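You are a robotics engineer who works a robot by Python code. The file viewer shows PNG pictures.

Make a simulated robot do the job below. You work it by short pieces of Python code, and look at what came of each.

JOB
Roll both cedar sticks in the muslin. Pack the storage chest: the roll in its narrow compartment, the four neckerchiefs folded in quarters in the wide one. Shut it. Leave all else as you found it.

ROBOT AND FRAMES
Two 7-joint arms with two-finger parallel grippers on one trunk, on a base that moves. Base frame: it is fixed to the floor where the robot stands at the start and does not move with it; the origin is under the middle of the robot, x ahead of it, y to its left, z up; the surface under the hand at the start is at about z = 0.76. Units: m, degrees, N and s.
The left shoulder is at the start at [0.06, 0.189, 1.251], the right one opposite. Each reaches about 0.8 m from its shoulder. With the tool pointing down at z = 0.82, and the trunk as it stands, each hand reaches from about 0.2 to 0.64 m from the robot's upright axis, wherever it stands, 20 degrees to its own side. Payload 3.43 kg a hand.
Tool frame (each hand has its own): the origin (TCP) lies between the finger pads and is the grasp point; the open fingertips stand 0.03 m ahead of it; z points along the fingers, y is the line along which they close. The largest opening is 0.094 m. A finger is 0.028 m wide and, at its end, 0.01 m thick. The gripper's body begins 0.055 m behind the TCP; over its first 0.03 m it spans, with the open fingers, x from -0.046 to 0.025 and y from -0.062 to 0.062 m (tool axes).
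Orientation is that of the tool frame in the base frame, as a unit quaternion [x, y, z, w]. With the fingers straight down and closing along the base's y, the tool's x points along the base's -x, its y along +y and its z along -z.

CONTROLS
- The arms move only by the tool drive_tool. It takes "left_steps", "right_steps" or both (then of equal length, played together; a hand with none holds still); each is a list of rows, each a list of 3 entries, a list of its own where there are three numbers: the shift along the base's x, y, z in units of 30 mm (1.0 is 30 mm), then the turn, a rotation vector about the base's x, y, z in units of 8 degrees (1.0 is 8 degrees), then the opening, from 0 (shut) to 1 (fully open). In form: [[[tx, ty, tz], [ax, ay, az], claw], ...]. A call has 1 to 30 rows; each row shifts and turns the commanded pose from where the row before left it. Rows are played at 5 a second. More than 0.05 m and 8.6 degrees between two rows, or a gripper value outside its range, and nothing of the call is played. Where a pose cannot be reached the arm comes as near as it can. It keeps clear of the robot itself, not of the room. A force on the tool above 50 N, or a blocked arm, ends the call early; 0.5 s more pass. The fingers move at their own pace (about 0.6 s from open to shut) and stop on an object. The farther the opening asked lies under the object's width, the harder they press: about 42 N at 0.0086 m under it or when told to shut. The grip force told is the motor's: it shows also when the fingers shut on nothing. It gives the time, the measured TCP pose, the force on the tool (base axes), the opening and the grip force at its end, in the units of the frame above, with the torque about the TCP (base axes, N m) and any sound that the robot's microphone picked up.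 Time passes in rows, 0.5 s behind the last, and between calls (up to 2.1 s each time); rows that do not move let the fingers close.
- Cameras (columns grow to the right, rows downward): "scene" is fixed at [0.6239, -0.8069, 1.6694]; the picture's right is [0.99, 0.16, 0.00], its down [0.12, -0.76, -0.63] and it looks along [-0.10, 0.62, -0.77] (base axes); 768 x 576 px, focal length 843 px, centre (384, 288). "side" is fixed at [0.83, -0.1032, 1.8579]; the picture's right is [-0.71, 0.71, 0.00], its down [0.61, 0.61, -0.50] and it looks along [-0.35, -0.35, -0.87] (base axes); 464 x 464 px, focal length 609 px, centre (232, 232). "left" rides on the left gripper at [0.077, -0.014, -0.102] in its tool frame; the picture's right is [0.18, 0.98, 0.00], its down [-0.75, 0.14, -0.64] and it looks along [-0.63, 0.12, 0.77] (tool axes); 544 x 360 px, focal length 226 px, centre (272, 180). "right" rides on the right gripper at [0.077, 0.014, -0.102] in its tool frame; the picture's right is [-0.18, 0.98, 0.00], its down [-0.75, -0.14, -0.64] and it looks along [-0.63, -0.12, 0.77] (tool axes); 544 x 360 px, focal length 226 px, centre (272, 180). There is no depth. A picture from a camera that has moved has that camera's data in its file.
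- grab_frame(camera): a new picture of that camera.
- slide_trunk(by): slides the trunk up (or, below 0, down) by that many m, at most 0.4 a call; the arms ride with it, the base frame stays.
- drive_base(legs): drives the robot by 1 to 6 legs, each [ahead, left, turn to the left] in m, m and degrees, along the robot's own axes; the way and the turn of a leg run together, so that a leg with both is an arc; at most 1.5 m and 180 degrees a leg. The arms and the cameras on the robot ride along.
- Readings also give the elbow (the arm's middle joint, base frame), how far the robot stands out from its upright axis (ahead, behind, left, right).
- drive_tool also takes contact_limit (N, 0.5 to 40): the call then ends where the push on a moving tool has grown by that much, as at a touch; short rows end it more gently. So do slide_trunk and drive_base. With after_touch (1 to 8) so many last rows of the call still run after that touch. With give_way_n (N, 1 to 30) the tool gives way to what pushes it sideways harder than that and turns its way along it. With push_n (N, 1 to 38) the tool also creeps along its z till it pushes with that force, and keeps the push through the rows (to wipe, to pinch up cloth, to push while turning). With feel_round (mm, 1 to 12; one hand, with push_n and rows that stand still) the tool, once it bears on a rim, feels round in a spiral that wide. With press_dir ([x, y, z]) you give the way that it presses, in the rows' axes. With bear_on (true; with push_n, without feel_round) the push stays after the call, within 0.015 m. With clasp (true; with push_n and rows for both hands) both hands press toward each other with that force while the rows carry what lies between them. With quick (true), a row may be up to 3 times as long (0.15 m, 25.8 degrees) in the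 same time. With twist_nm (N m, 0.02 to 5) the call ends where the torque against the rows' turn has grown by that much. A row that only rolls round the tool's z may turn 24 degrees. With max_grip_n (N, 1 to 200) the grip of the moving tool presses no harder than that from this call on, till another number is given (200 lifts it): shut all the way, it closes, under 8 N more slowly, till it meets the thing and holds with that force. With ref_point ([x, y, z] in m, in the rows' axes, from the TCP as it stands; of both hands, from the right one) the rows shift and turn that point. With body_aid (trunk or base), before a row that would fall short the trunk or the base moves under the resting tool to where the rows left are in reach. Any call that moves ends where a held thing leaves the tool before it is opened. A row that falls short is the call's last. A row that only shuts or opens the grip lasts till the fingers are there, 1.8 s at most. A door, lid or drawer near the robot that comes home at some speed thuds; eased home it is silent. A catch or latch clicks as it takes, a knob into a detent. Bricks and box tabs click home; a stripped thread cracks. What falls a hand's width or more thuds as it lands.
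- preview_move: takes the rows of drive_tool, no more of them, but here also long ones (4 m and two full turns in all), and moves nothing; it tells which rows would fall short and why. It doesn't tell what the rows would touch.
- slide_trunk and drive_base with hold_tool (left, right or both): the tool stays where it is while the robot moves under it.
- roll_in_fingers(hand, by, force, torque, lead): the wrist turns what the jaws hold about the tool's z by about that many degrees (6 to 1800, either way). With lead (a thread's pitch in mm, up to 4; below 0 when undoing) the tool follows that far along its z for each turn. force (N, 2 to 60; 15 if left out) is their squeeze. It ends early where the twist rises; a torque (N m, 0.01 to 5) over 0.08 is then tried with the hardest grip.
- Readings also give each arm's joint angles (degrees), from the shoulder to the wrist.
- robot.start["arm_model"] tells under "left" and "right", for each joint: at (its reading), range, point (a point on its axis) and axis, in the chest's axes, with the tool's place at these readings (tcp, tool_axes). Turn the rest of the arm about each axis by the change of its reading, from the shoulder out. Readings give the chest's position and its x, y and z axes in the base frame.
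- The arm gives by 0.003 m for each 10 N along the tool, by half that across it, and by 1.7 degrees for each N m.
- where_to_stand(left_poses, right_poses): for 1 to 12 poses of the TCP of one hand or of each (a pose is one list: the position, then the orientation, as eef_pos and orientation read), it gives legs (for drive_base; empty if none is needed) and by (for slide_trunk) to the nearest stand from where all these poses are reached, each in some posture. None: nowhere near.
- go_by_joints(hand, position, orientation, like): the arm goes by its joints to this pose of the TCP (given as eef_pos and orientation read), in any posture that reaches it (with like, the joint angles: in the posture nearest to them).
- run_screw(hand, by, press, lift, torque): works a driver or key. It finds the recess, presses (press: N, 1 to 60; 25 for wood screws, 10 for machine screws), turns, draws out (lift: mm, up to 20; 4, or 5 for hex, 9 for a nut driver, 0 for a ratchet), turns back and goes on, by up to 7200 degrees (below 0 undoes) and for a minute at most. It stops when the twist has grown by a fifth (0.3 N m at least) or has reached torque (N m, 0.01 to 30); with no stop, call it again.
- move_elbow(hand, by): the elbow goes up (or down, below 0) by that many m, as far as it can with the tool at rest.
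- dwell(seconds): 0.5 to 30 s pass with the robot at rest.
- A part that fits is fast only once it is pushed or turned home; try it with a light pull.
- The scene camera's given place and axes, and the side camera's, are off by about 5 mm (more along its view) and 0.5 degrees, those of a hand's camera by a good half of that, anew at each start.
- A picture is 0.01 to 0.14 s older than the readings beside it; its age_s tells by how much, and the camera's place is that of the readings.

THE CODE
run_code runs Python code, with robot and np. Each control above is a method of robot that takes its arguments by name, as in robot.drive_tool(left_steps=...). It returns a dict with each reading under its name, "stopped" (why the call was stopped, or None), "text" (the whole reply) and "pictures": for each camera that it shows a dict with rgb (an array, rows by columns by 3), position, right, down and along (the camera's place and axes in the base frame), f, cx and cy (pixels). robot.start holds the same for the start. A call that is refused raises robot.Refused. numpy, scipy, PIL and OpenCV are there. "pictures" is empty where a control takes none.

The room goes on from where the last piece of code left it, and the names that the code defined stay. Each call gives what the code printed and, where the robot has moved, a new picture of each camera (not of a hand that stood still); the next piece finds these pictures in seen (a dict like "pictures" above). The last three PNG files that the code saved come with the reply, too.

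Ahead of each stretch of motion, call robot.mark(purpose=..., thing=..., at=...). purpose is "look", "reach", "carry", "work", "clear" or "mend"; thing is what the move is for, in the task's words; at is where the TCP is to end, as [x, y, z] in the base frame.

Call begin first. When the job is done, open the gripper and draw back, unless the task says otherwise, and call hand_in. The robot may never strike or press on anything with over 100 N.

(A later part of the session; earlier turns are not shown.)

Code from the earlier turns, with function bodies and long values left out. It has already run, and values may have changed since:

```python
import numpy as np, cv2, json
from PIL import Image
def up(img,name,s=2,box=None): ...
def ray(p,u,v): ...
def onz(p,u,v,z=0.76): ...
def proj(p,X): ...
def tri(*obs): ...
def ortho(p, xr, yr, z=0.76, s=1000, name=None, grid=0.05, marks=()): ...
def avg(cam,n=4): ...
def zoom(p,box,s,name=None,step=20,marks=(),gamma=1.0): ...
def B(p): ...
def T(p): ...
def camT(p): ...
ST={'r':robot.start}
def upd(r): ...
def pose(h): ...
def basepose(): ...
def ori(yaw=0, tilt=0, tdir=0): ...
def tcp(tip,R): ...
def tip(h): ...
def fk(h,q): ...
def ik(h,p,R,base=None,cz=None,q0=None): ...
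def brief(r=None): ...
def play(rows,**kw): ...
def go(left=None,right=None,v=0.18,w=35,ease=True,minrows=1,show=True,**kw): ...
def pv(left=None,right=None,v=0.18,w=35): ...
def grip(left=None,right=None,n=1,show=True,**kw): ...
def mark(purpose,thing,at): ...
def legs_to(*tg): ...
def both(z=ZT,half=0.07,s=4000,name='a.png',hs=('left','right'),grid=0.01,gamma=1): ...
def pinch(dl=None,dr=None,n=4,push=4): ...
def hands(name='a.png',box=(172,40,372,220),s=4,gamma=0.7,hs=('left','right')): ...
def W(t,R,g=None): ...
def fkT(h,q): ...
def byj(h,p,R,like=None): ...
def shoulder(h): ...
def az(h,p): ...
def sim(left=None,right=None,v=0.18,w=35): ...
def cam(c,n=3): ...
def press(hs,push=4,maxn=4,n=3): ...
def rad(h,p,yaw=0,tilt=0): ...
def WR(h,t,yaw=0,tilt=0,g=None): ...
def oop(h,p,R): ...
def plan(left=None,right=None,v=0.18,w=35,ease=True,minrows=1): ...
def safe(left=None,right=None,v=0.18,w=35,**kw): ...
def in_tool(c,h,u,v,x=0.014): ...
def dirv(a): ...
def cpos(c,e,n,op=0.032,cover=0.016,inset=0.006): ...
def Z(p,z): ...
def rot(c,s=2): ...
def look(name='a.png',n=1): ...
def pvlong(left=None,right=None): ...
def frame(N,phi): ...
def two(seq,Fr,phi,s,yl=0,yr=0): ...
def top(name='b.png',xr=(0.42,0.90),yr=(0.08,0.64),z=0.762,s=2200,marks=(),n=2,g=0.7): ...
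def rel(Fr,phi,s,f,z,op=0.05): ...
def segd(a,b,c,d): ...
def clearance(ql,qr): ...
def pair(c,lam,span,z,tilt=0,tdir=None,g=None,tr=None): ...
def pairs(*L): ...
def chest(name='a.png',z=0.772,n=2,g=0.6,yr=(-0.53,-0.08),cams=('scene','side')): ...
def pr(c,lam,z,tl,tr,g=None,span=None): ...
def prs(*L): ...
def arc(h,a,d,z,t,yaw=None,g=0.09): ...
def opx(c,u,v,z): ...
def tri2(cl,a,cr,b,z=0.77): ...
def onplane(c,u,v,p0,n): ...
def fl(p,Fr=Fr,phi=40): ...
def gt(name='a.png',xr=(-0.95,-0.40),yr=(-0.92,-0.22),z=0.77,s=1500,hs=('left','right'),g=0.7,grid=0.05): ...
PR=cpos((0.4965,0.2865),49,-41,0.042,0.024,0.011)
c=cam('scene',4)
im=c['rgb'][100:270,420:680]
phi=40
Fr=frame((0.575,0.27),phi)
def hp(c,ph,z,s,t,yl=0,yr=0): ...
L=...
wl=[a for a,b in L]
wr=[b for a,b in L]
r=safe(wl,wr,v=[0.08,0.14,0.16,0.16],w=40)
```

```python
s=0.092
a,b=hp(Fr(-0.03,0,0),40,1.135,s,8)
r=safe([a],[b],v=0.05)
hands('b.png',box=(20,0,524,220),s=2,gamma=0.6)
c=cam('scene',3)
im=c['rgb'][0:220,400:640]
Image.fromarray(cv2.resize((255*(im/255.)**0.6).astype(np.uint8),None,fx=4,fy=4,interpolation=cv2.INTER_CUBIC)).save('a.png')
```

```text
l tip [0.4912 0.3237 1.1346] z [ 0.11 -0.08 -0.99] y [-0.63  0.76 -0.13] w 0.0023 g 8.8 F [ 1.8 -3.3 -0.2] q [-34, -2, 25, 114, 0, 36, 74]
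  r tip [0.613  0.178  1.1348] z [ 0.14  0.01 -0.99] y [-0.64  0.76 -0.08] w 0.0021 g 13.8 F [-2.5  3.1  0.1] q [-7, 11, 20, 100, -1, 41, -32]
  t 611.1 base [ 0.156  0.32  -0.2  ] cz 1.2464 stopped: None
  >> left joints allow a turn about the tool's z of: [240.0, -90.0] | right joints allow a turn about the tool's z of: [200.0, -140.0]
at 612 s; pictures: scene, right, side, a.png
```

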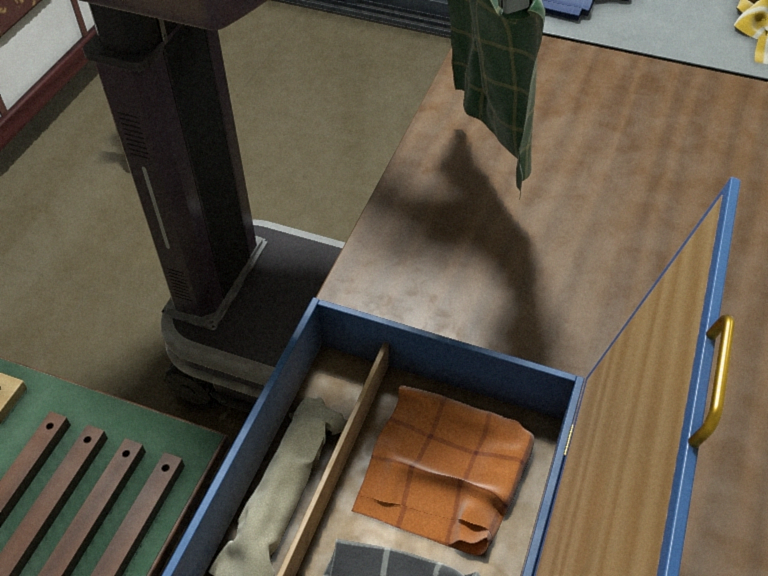

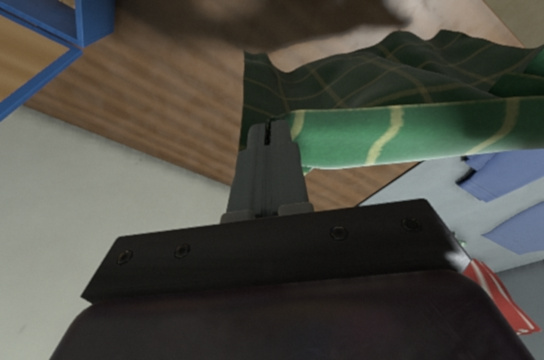

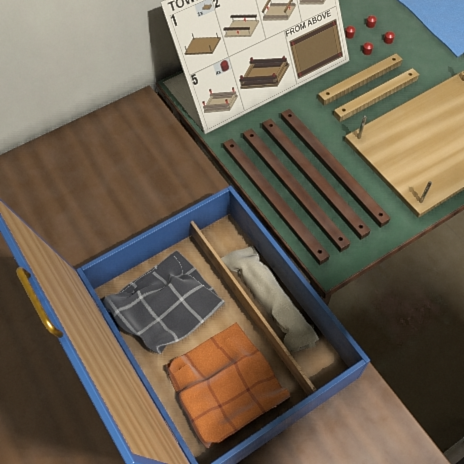

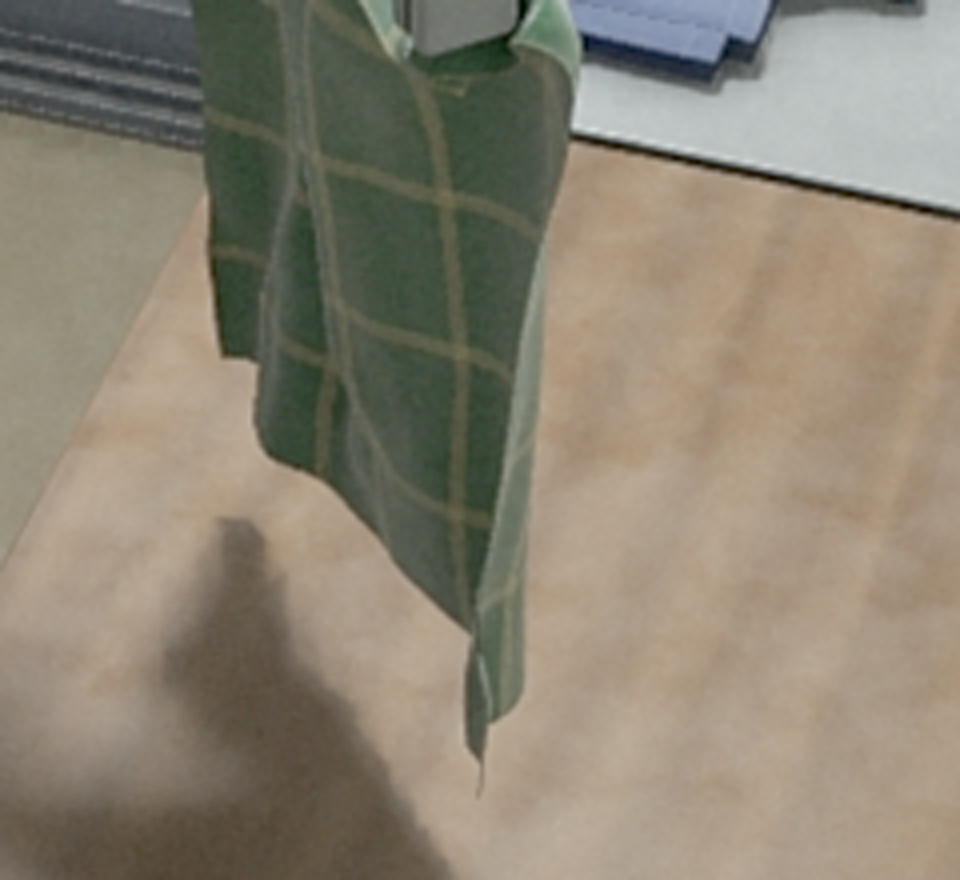

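```python
cs,cl,cr=cam('scene'),cam('left'),cam('right')
Image.fromarray(np.vstack([cv2.resize((255*(c['rgb'][:200]/255.)**0.55).astype(np.uint8),None,fx=3,fy=3,interpolation=cv2.INTER_CUBIC) for c in (cl,cr)])).save('b.png')
im=cs['rgb'][0:220,400:640]
Image.fromarray(cv2.resize((255*(im/255.)**0.6).astype(np.uint8),None,fx=4,fy=4,interpolation=cv2.INTER_CUBIC)).save('a.png')
```

```text
at 612 s; pictures: b.png, a.png
```

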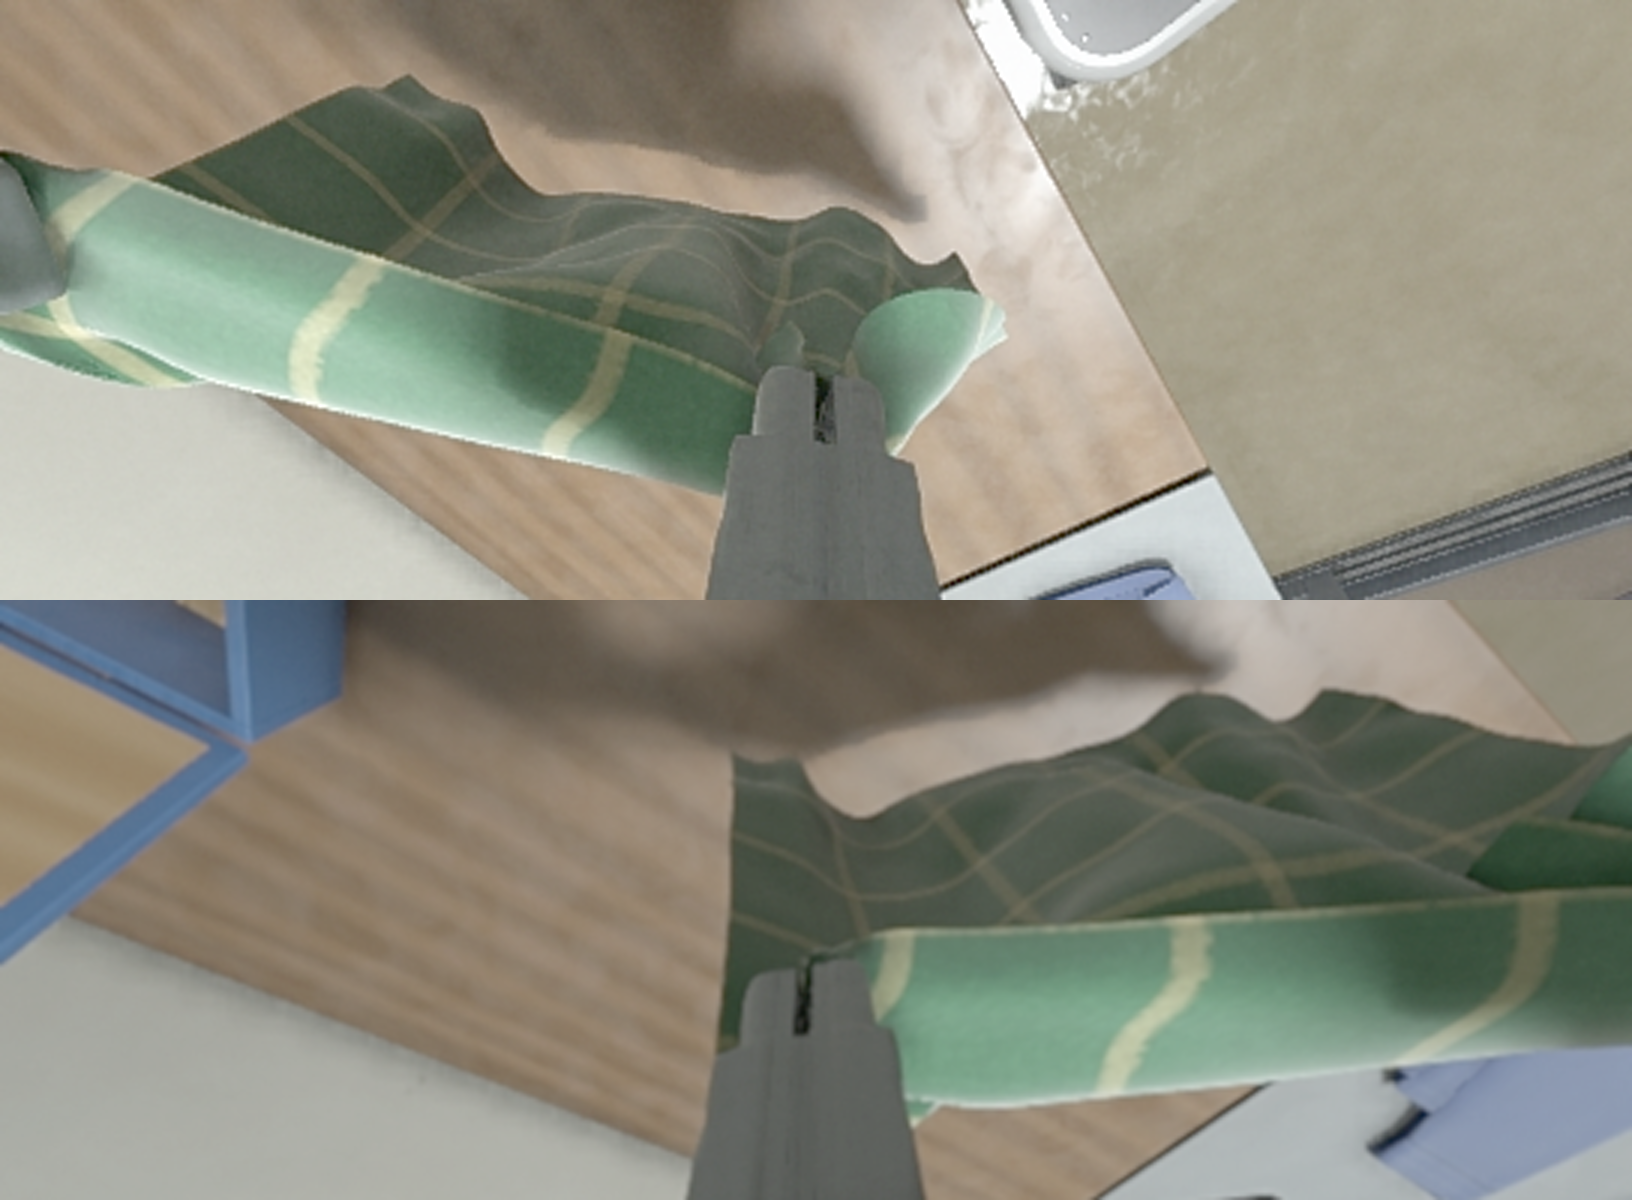

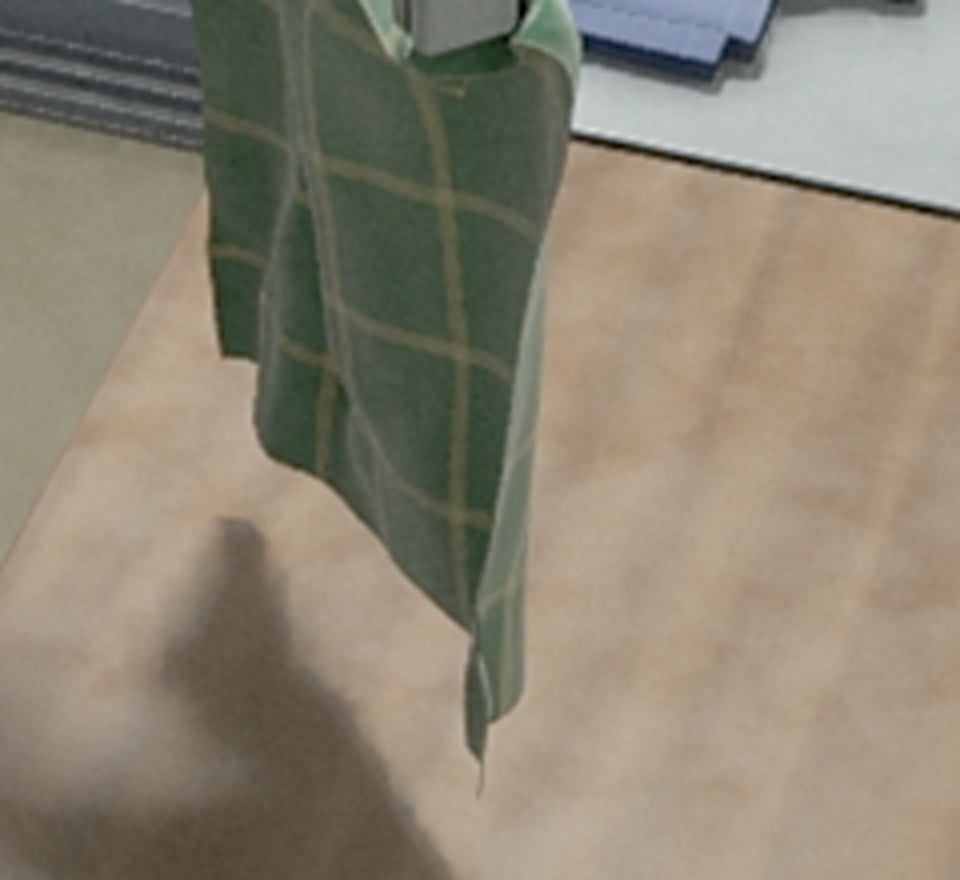

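```python
A=tri((cs,400+479/4,797/4),(cl,410/3,75/3),(cr,733/3,(751-600)/3)); Bc=tri((cs,400+222/4,356/4),(cl,956/3,253/3),(cr,1323/3,(689-600)/3))
print(A,Bc)
def inF(p,F=None,ph=40):
    F=F or Fr; d=np.array(p)-F(0,0,0); return np.round([d@dirv(ph),d@dirv(ph+90),p[2]],3)
print(inF(A[0]),inF(Bc[0]),inF(tip('left')),inF(tip('right')))
```

```text
(array([0.6603, 0.1397, 0.8767]), [0.002, 0.0012, 0.0031]) (array([0.4946, 0.3953, 0.8271]), [0.0015, 0.0015, 0.0029])
[-0.018 -0.155  0.877] [0.019 0.148 0.827] [-0.03   0.095  1.135] [-0.03  -0.095  1.135]
at 612 s; pictures: none, as the robot has not moved
```

```python
s=0.089
wl,wr=two([(-0.035,1.085,7),(-0.03,1.05,6),(0.008,1.003,4),(0.135,0.876,3)],Fr,40,s)
mark('work','green neckerchief',Fr(0.135,-s,0.876))
r=safe(wl,wr,v=[0.10,0.08,0.10,0.11])
top(xr=(0.42,0.86),yr=(0.08,0.58),s=2400)
```

```text
l tip [0.6202 0.4257 0.875 ] z [ 0.04  0.   -1.  ] y [-0.64  0.77 -0.03] w 0.0023 g 7.8 F [-0.7 -0.6  0. ] q [-12, 46, 33, 81, -2, 17, 54]
  r tip [0.7369 0.2891 0.8758] z [ 0.06  0.01 -1.  ] y [-0.63  0.77 -0.03] w 0.0021 g 14.0 F [-0.2 -0.1  0.1] q [-17, 72, 13, 50, -1, 42, -22]
  t 616.2 base [ 0.156  0.32  -0.2  ] cz 1.2463 stopped: None
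  >> left joints allow a turn about the tool's z of: [220.0, -120.0] | right joints allow a turn about the tool's z of: [190.0, -150.0]
at 616 s; pictures: scene, right, left, side, b.png
```

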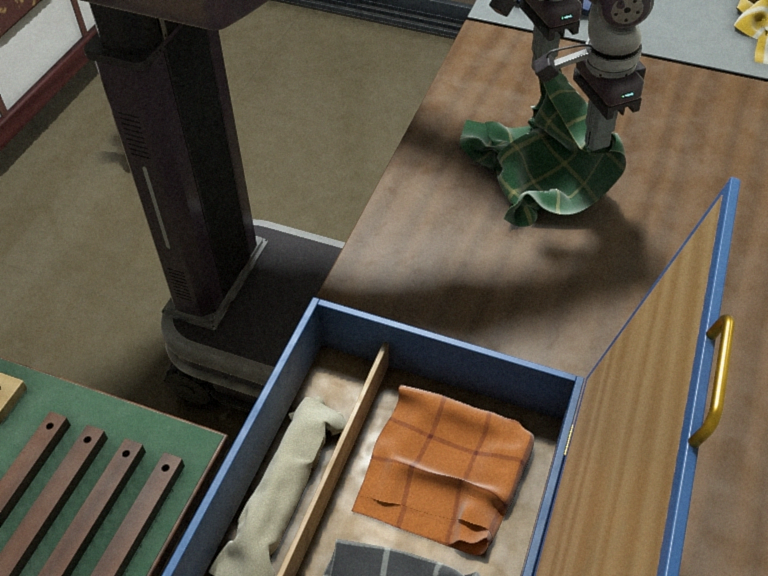

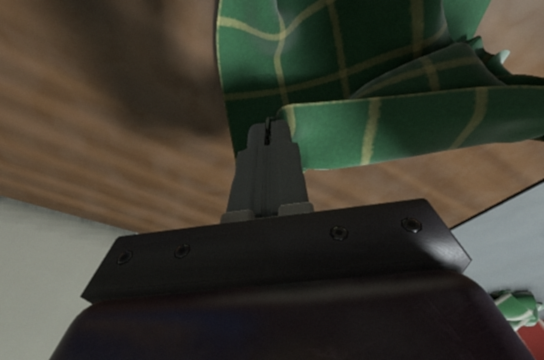

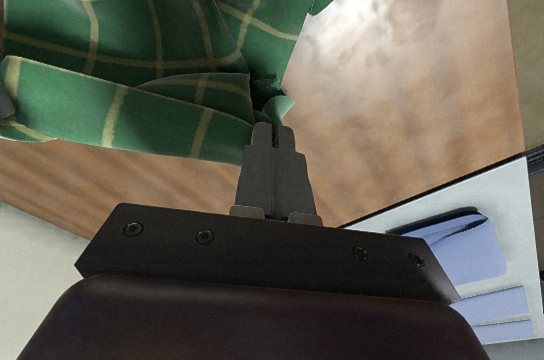

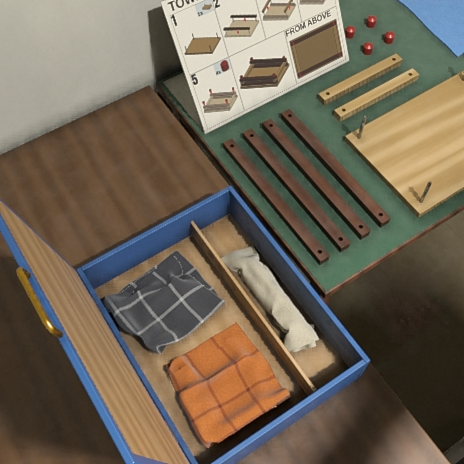

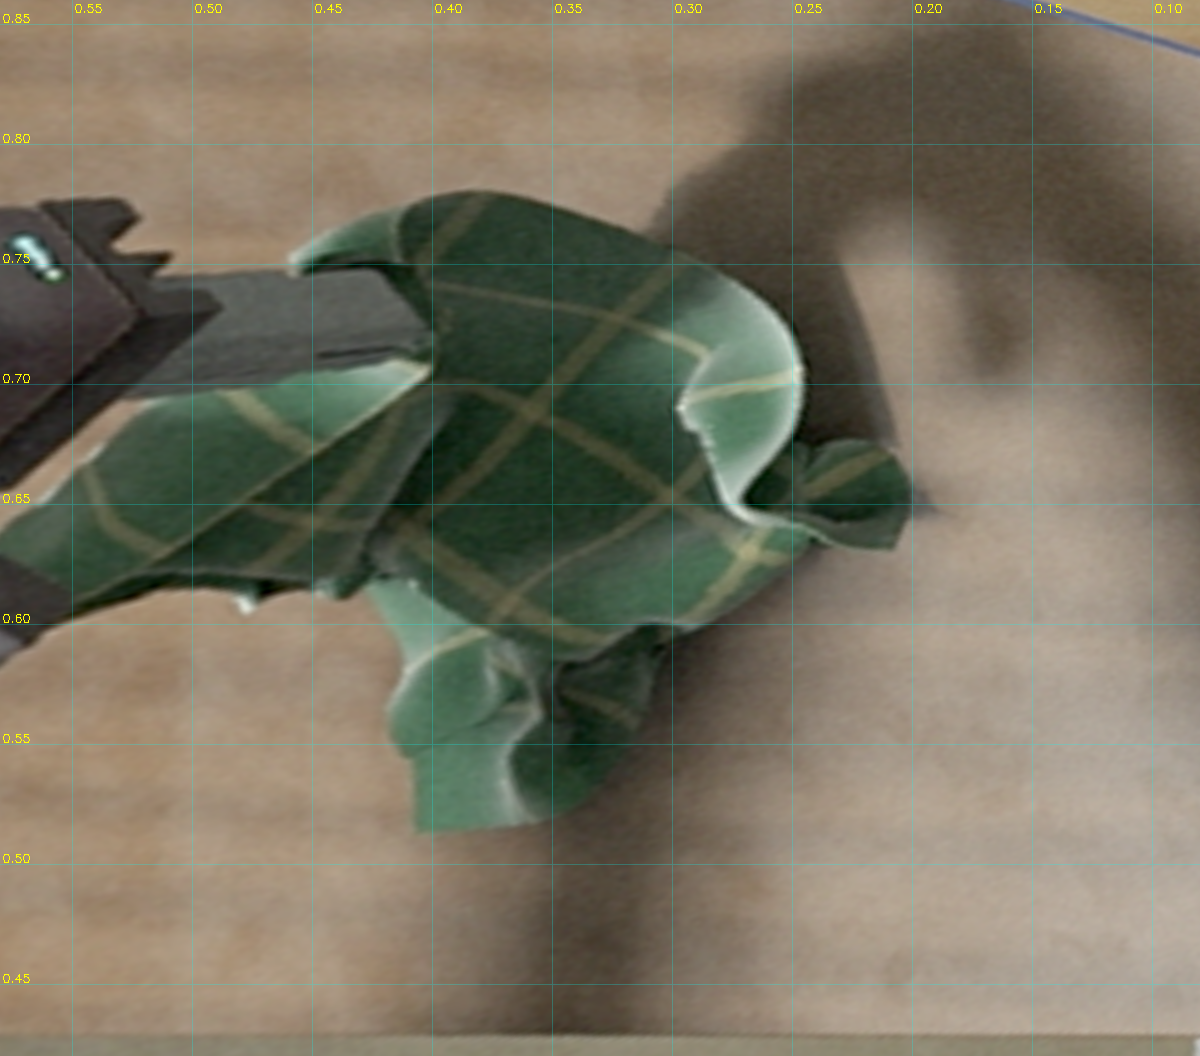

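```python
c=cam('scene',4)
im=c['rgb'][60:240,440:660]
Image.fromarray(cv2.resize((255*(im/255.)**0.55).astype(np.uint8),None,fx=6,fy=6,interpolation=cv2.INTER_CUBIC)).save('a.png')
```

```text
at 616 s; pictures: a.png
```

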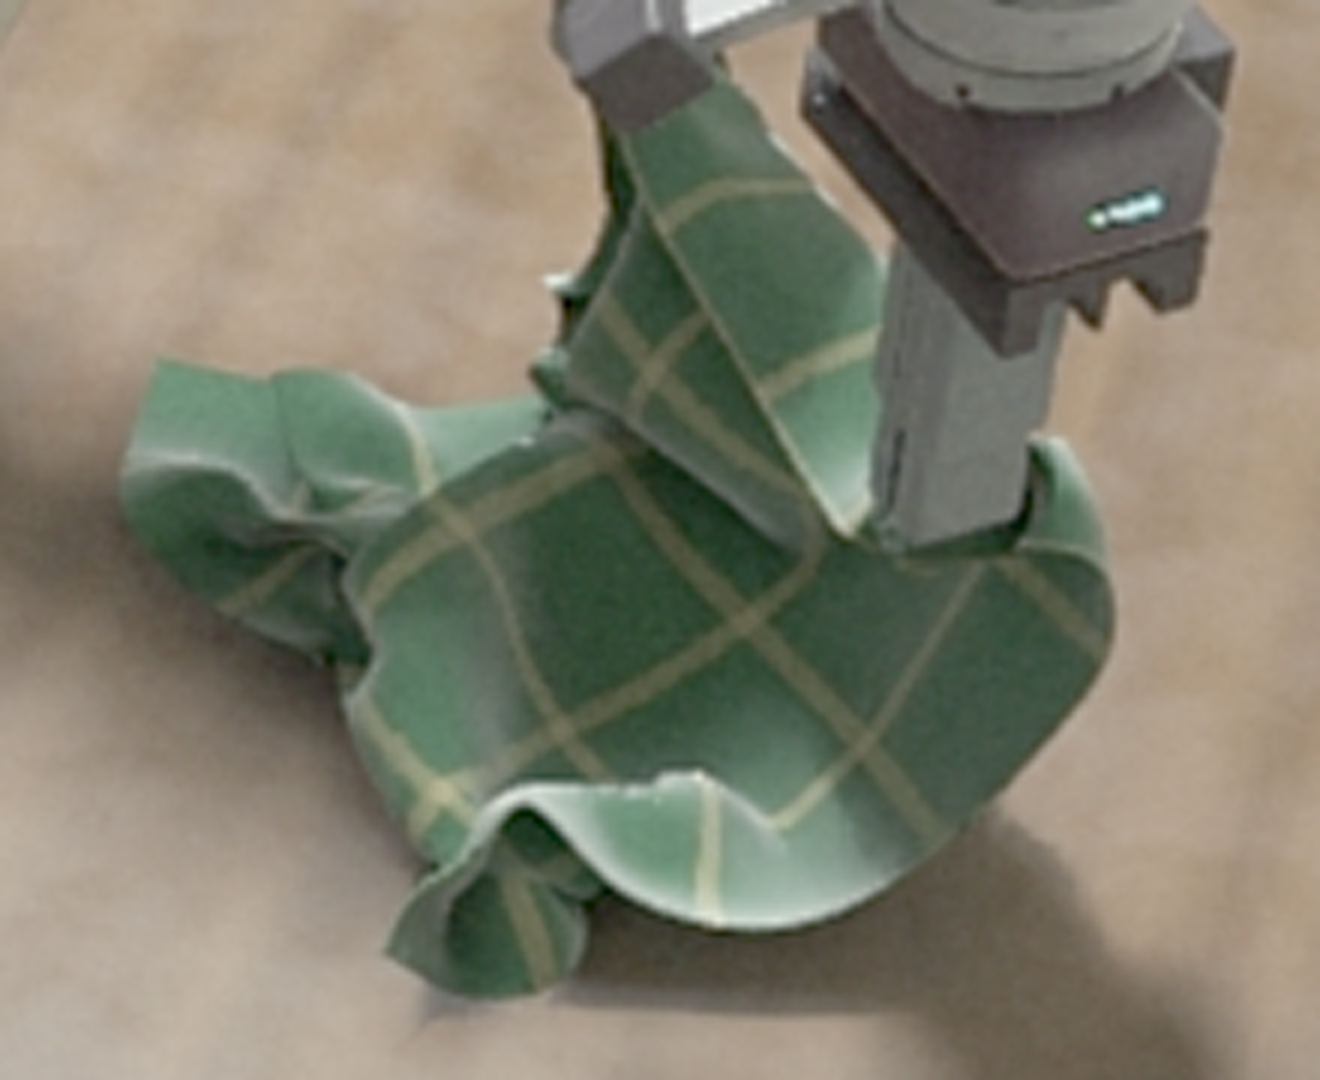

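```python
mark('mend','green neckerchief',Fr(-0.095,-s,1.10))
wl,wr=two([(0.06,1.0,5),(-0.03,1.10,7),(-0.095,1.105,7)],Fr,40,s)
sim(wl,wr,0.12)
r=safe(wl,wr,v=[0.14,0.14,0.08])
r=upd(robot.dwell(seconds=1.0))
c=cam('scene',2)
im=c['rgb'][0:260,380:640]
Image.fromarray(cv2.resize((255*(im/255.)**0.6).astype(np.uint8),None,fx=4,fy=4,interpolation=cv2.INTER_CUBIC)).save('a.png')
```

```text
left [(-1, 18, 55), (-1, 18, 57), (0, 20, 60), (0, 23, 63), (0, 27, 67), (0, 30, 72), (0, 31, 79), (0, 31, 85)]
right [(-1, 40, -23), (0, 37, -24), (0, 36, -26), (0, 35, -28), (0, 36, -30), (0, 37, -32), (0, 34, -35), (0, 32, -39)]
  l tip [0.4452 0.2766 1.1055] z [ 0.09 -0.08 -0.99] y [-0.64  0.76 -0.12] w 0.0023 g 7.6 F [-0.4 -0.2 -0.1] q [-45, -1, 28, 115, 0, 31, 86]
  r tip [0.5591 0.1407 1.1051] z [ 0.12  0.01 -0.99] y [-0.65  0.76 -0.07] w 0.0021 g 13.3 F [-0.1  0.2  0. ] q [-2, 3, 27, 111, 0, 33, -39]
  t 620.4 base [ 0.156  0.32  -0.2  ] cz 1.2464 stopped: None
  >> left joints allow a turn about the tool's z of: [250.0, -80.0] | right joints allow a turn about the tool's z of: [210.0, -130.0]
at 622 s; pictures: scene, right, left, side, a.png
```

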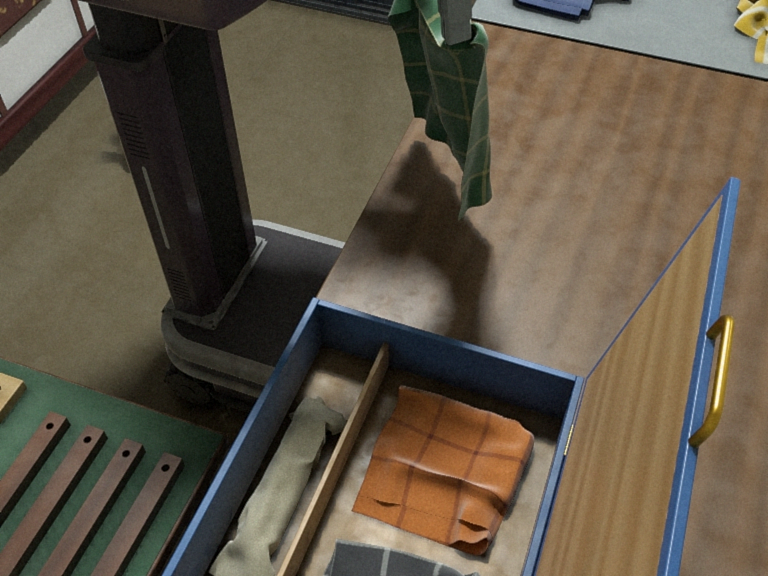

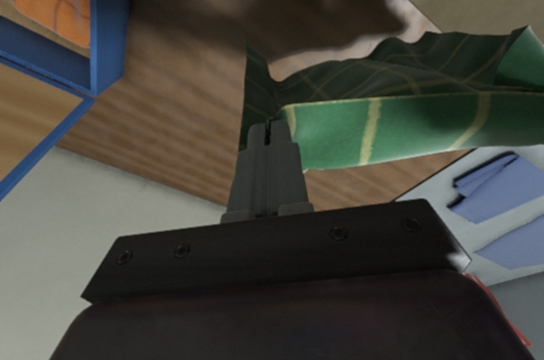

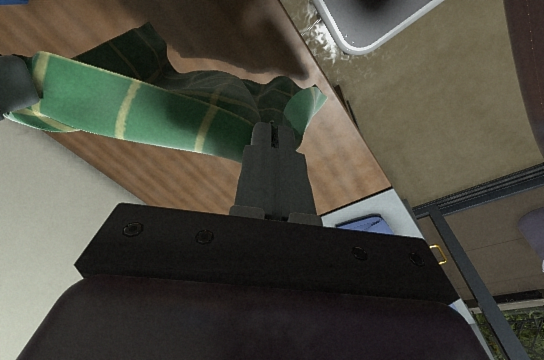

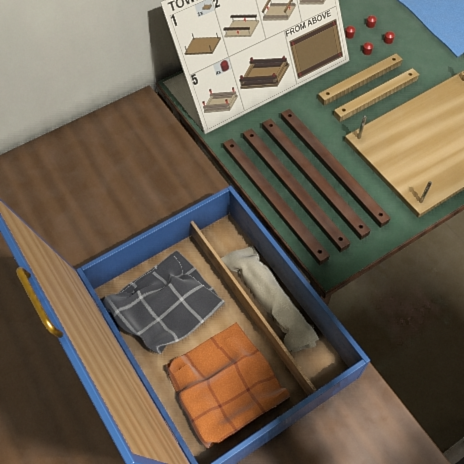

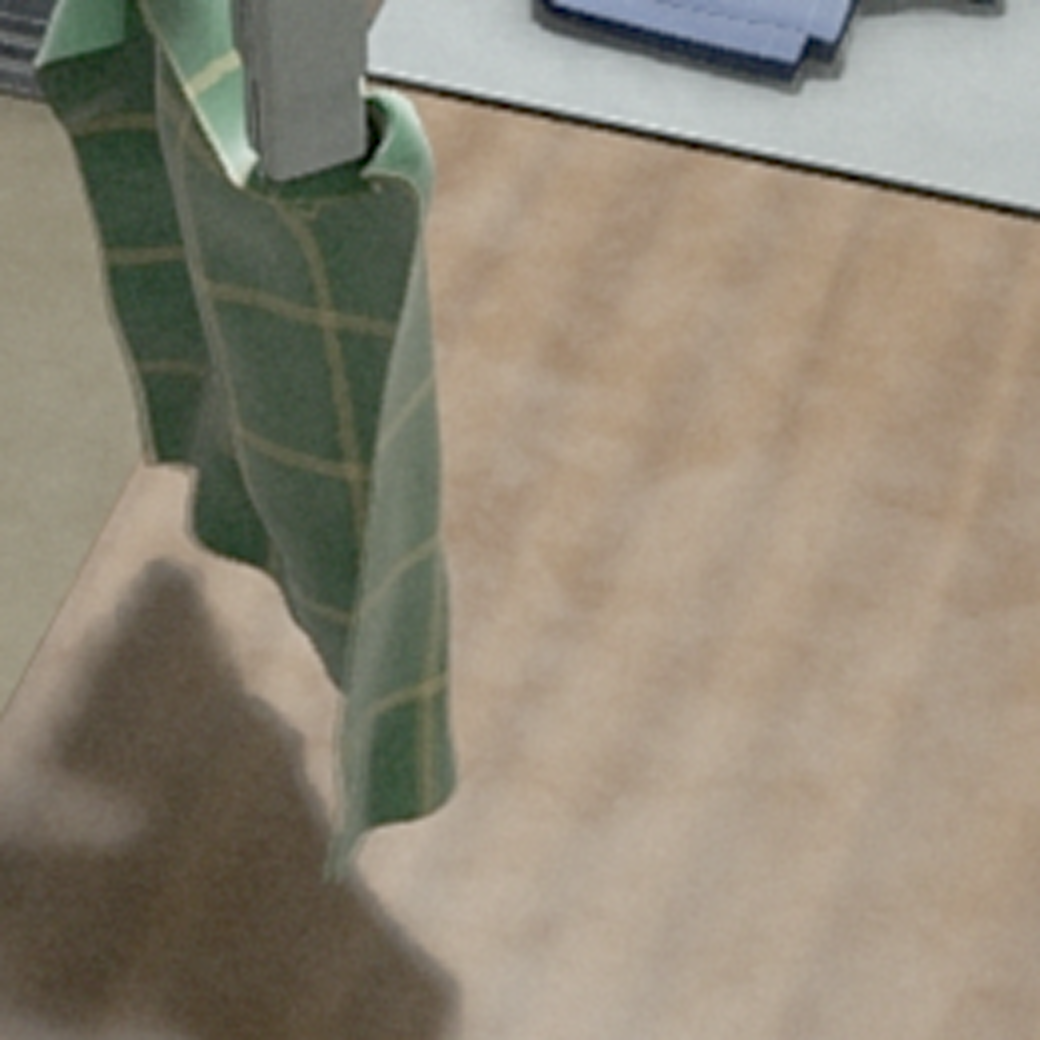

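```python
s=0.090
seq=[(-0.088,1.062,7,0.008),(-0.055,1.032,6,0.010),(0.02,1.003,5,0.010),(0.095,0.955,4,0.006),(0.165,0.880,5,0.0)]
wl=[WR('left',Fr(f,s,z+d),40,t) for f,z,t,d in seq]; wr=[WR('right',Fr(f,-s,z-d),40,t+(2 if f>0.1 else 0)) for f,z,t,d in seq]
mark('work','green neckerchief',Fr(0.165,-s,0.88))
r=safe(wl,wr,v=[0.08,0.09,0.12,0.12,0.10])
top(xr=(0.42,0.86),yr=(0.08,0.58),s=2400)
c=cam('scene',3)
im=c['rgb'][60:240,440:680]
Image.fromarray(cv2.resize((255*(im/255.)**0.55).astype(np.uint8),None,fx=5,fy=5,interpolation=cv2.INTER_CUBIC)).save('a.png')
```

```text
l tip [0.6433 0.4454 0.8798] z [ 0.09 -0.02 -1.  ] y [-0.64  0.77 -0.07] w 0.0023 g 7.8 F [-0.4 -0.4 -0.1] q [-8, 46, 33, 79, 1, 16, 48]
  r tip [0.7596 0.3064 0.8795] z [ 0.12  0.03 -0.99] y [-0.64  0.77 -0.05] w 0.0021 g 13.6 F [-0.3 -0.1  0.2] q [-18, 74, 12, 44, 0, 42, -22]
  t 627.1 base [ 0.156  0.32  -0.2  ] cz 1.2463 stopped: None
  >> left joints allow a turn about the tool's z of: [220.0, -120.0] | right joints allow a turn about the tool's z of: [190.0, -150.0]
at 627 s; pictures: scene, right, left, side, b.png, a.png
```

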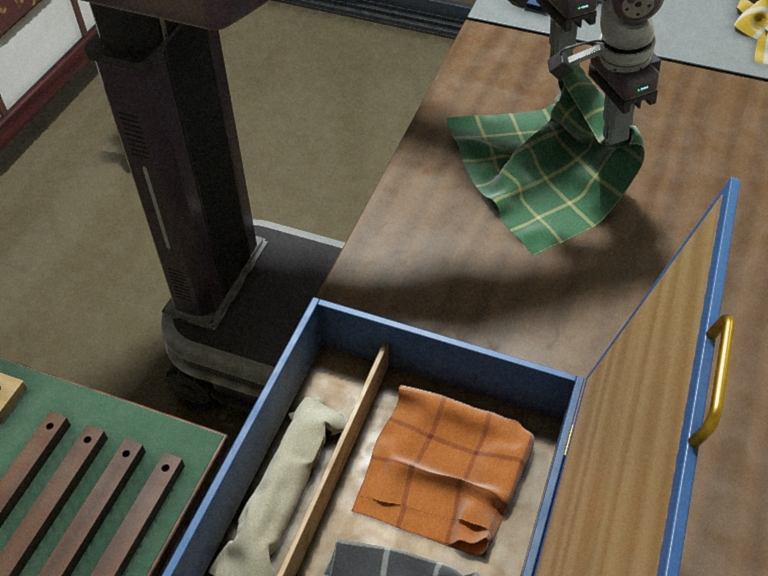

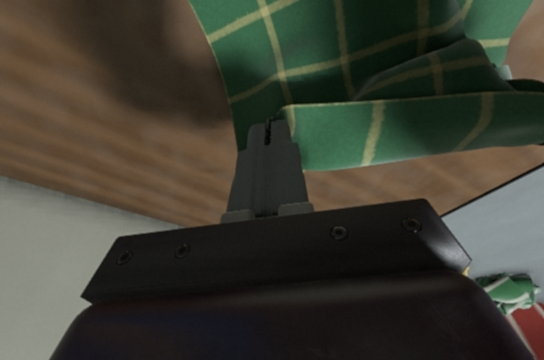

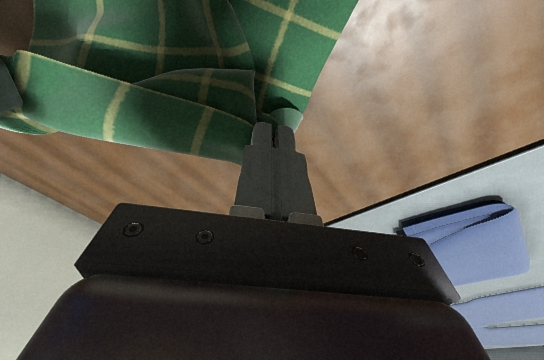

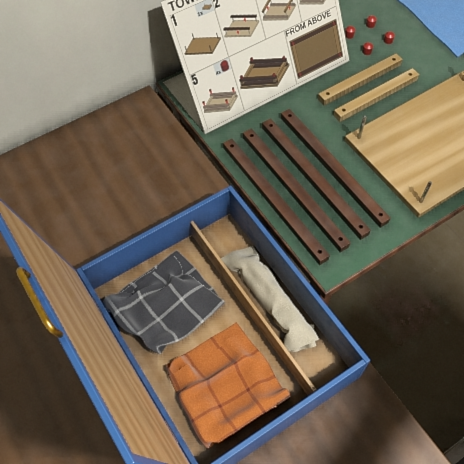

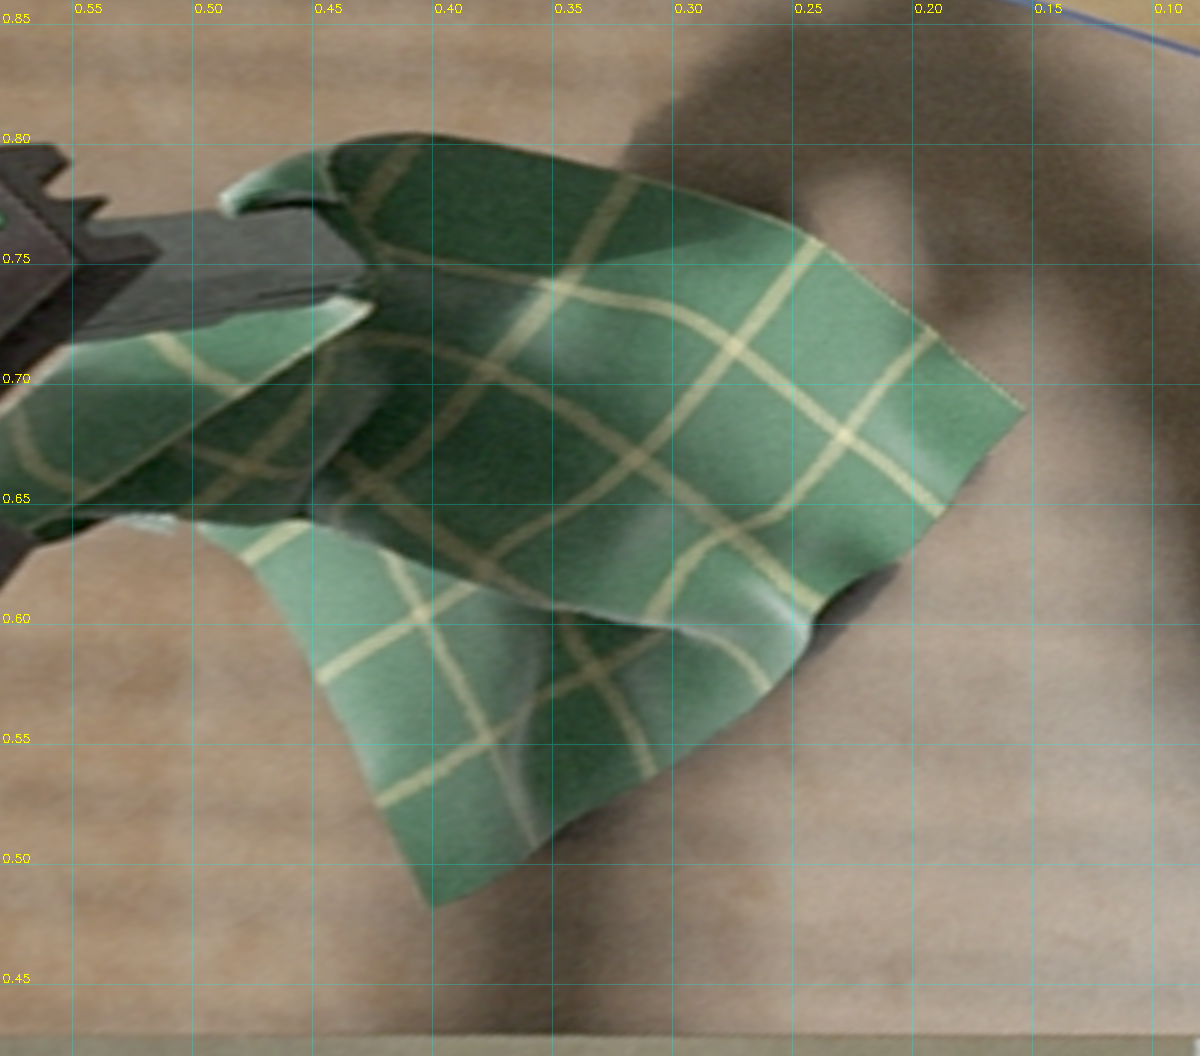

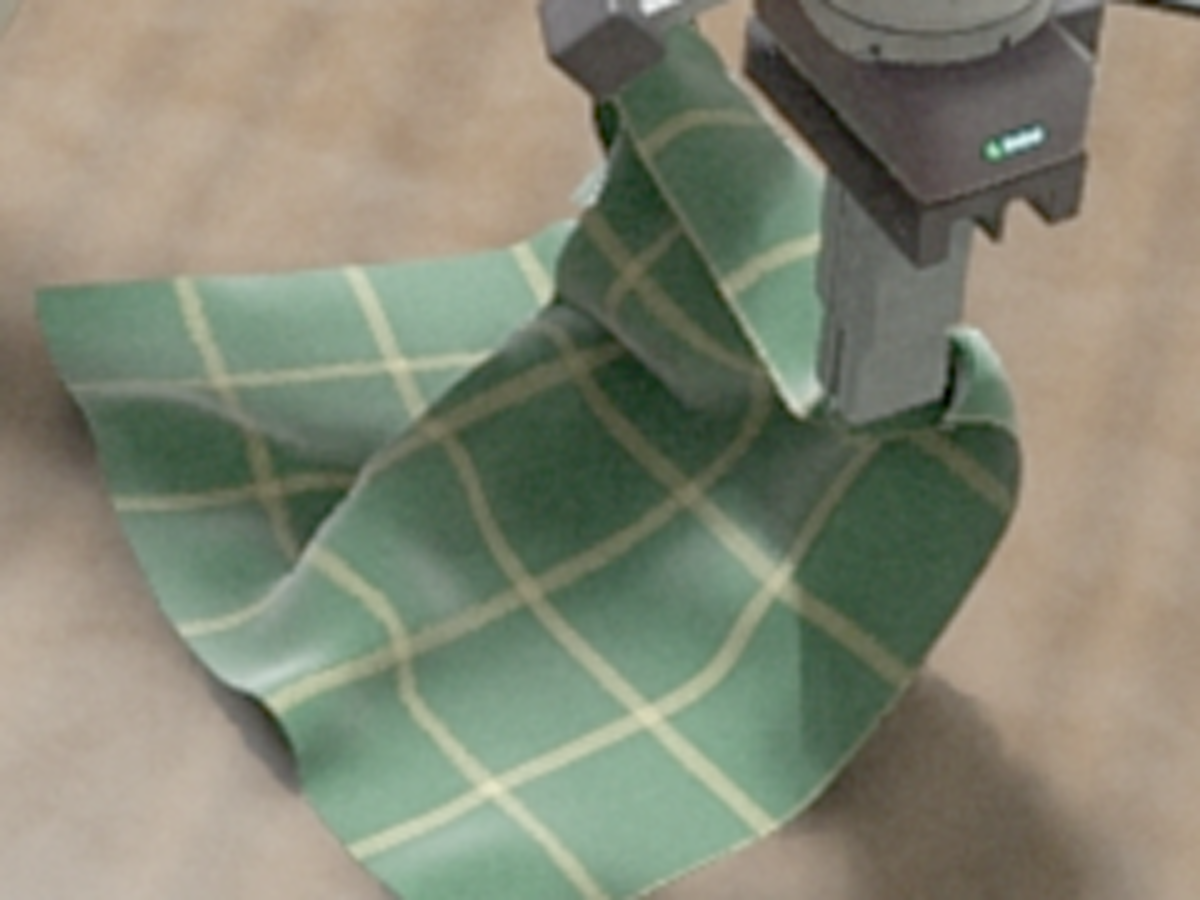

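```python
mark('mend','green neckerchief',Fr(0.182,-s,0.83))
wl=[WR('left',Fr(0.205,s-0.003,0.828),40,5,0.0),WR('left',Fr(0.205,s+0.01,0.828),40,5,0.045),WR('left',Fr(0.18,s+0.02,0.885),38,3,0.045)]
wr=[WR('right',Fr(0.182,-s,0.83),40,14,0.0),WR('right',Fr(0.182,-s-0.015,0.831),40,14,0.045),WR('right',Fr(0.155,-s-0.025,0.888),42,8,0.045)]
PL=cpos((0.482,0.401),-62,28,0.042,0.024,0.011); PR=cpos((0.690,0.153),141,51,0.042,0.024,0.011); print(PL,PR)
for db in (0,0.04,-0.04):
    p=np.r_[PL[0]-db,PL[1],0.761]; R=rad('left',p,28,0); print(db,ik('left',tcp(p,R),R,q0=np.array(ST['r']['left_joint angles']))[0].round(0))
r=safe(wl,wr,v=[0.09,0.03,0.12])
top(xr=(0.42,0.86),yr=(0.08,0.58),s=2400)
```

```text
[0.5059 0.3774 0.    ] [0.6714 0.1809 0.    ]
0 [-24.  59.  41.  80.   4.  -0.  49.]
0.04 [-28.  55.  48.  83.   0.  -6.  56.]
-0.04 [-22.  62.  38.  73.  -0.   7.  50.]
  l tip [0.6425 0.4701 0.8844] z [ 0.05 -0.   -1.  ] y [-0.61  0.79 -0.03] w 0.0454 g 0.1 F [-0.5 -0.5  0. ] q [-5, 46, 32, 79, -1, 20, 44]
  r tip [0.7676 0.2816 0.8883] z [ 0.13  0.04 -0.99] y [-0.66  0.75 -0.06] w 0.0449 g 0.0 F [-0.1  0.1  0.1] q [-16, 72, 13, 47, 0, 40, -27]
  t 629.8 base [ 0.156  0.32  -0.2  ] cz 1.2463 stopped: None
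  >> left joints allow a turn about the tool's z of: [210.0, -130.0] | right joints allow a turn about the tool's z of: [200.0, -140.0]
at 630 s; pictures: scene, right, left, side, b.png
```

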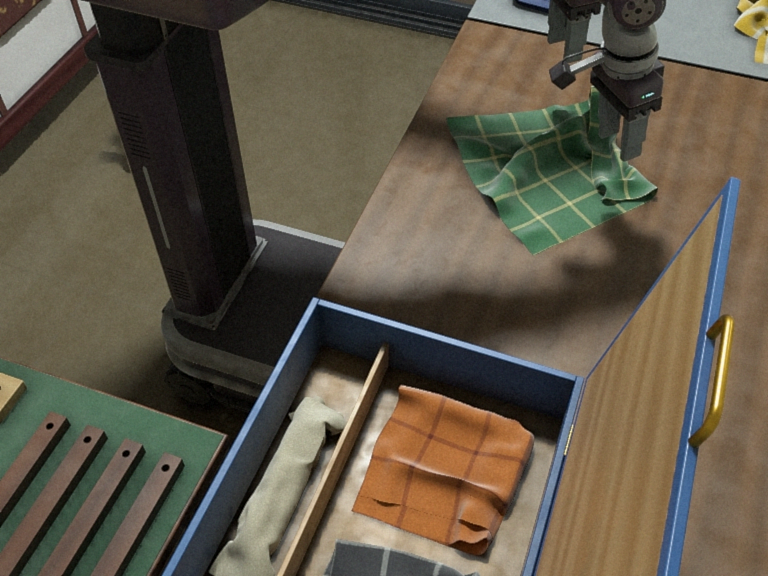

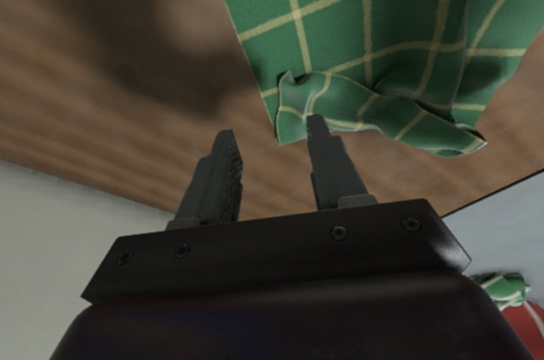

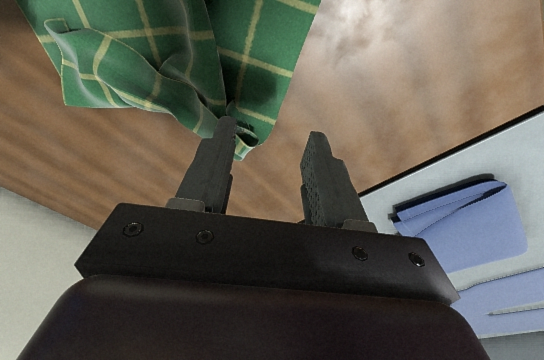

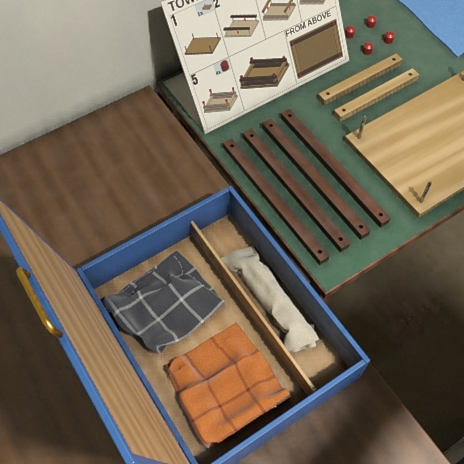

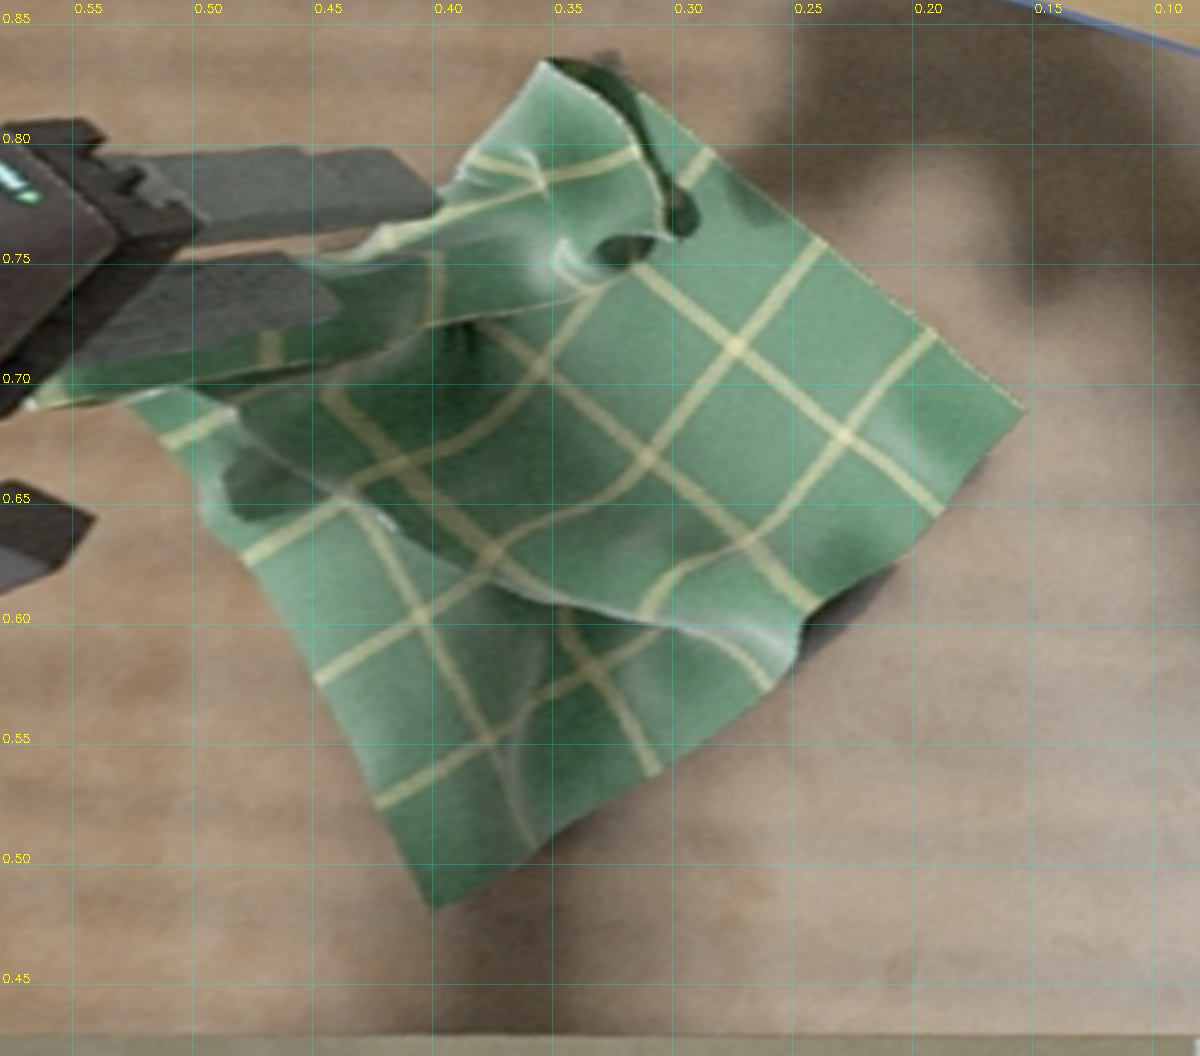

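```python
mark('reach','green neckerchief',(PR[0],PR[1],0.79))
r=upd(robot.drive_base(legs=[[0.043,0,0]]))
sh=shoulder('left'); a=np.degrees(np.arctan2(PL[1]-sh[1],PL[0]-sh[0])); print(basepose(),sh,a,np.linalg.norm(PL[:2]-sh[:2]))
Q=lambda rr,z: np.r_[(np.r_[sh[:2],0]+dirv(a)*rr)[:2],z]
wl=[WR('left',Q(0.37,0.865),32,0,0.042),WR('left',Q(0.31,0.835),28,0,0.042),WR('left',(PL[0],PL[1],0.79),28,0,0.042)]
wr=[WR('right',(0.74,0.23,0.865),47,3,0.042),WR('right',(0.69,0.195,0.835),51,0,0.042),WR('right',(PR[0],PR[1],0.79),51,0,0.042)]
sim(wl,wr,0.14)
r=safe(wl,wr,v=[0.16,0.12,0.10])
both(z=0.762,half=0.06,s=6000,name='a.png',gamma=0.7)
```

```text
[ 0.1997  0.3216 -0.1   ] [0.259  0.5105] -28.33078679547628 0.2804069803725879
left [(0, 20, 51), (0, 19, 57), (0, 16, 60), (0, 9, 59), (1, -1, 55), (0, -6, 56)]
right [(0, 40, -29), (0, 37, -31), (0, 33, -34), (0, 28, -39), (0, 22, -44), (0, 18, -45)]
  l tip [0.5051 0.3763 0.7904] z [ 0. -0. -1.] y [-0.47  0.88 -0.  ] w 0.0422 g 0.1 F [-0.2 -0.4  0.2] q [-28, 48, 49, 89, 0, -6, 56]
  r tip [0.6711 0.181  0.79  ] z [-0. -0. -1.] y [-0.78  0.63 -0.  ] w 0.042 g 0.1 F [-0.1 -0.   0.2] q [-7, 63, 32, 67, 0, 18, -43]
  t 634.9 base [ 0.2    0.322 -0.1  ] cz 1.2463 stopped: None
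  >> left joints allow a turn about the tool's z of: [360.0, -280.0] | right joints allow a turn about the tool's z of: [210.0, -120.0]
at 635 s; pictures: scene, right, left, side, a.png
```

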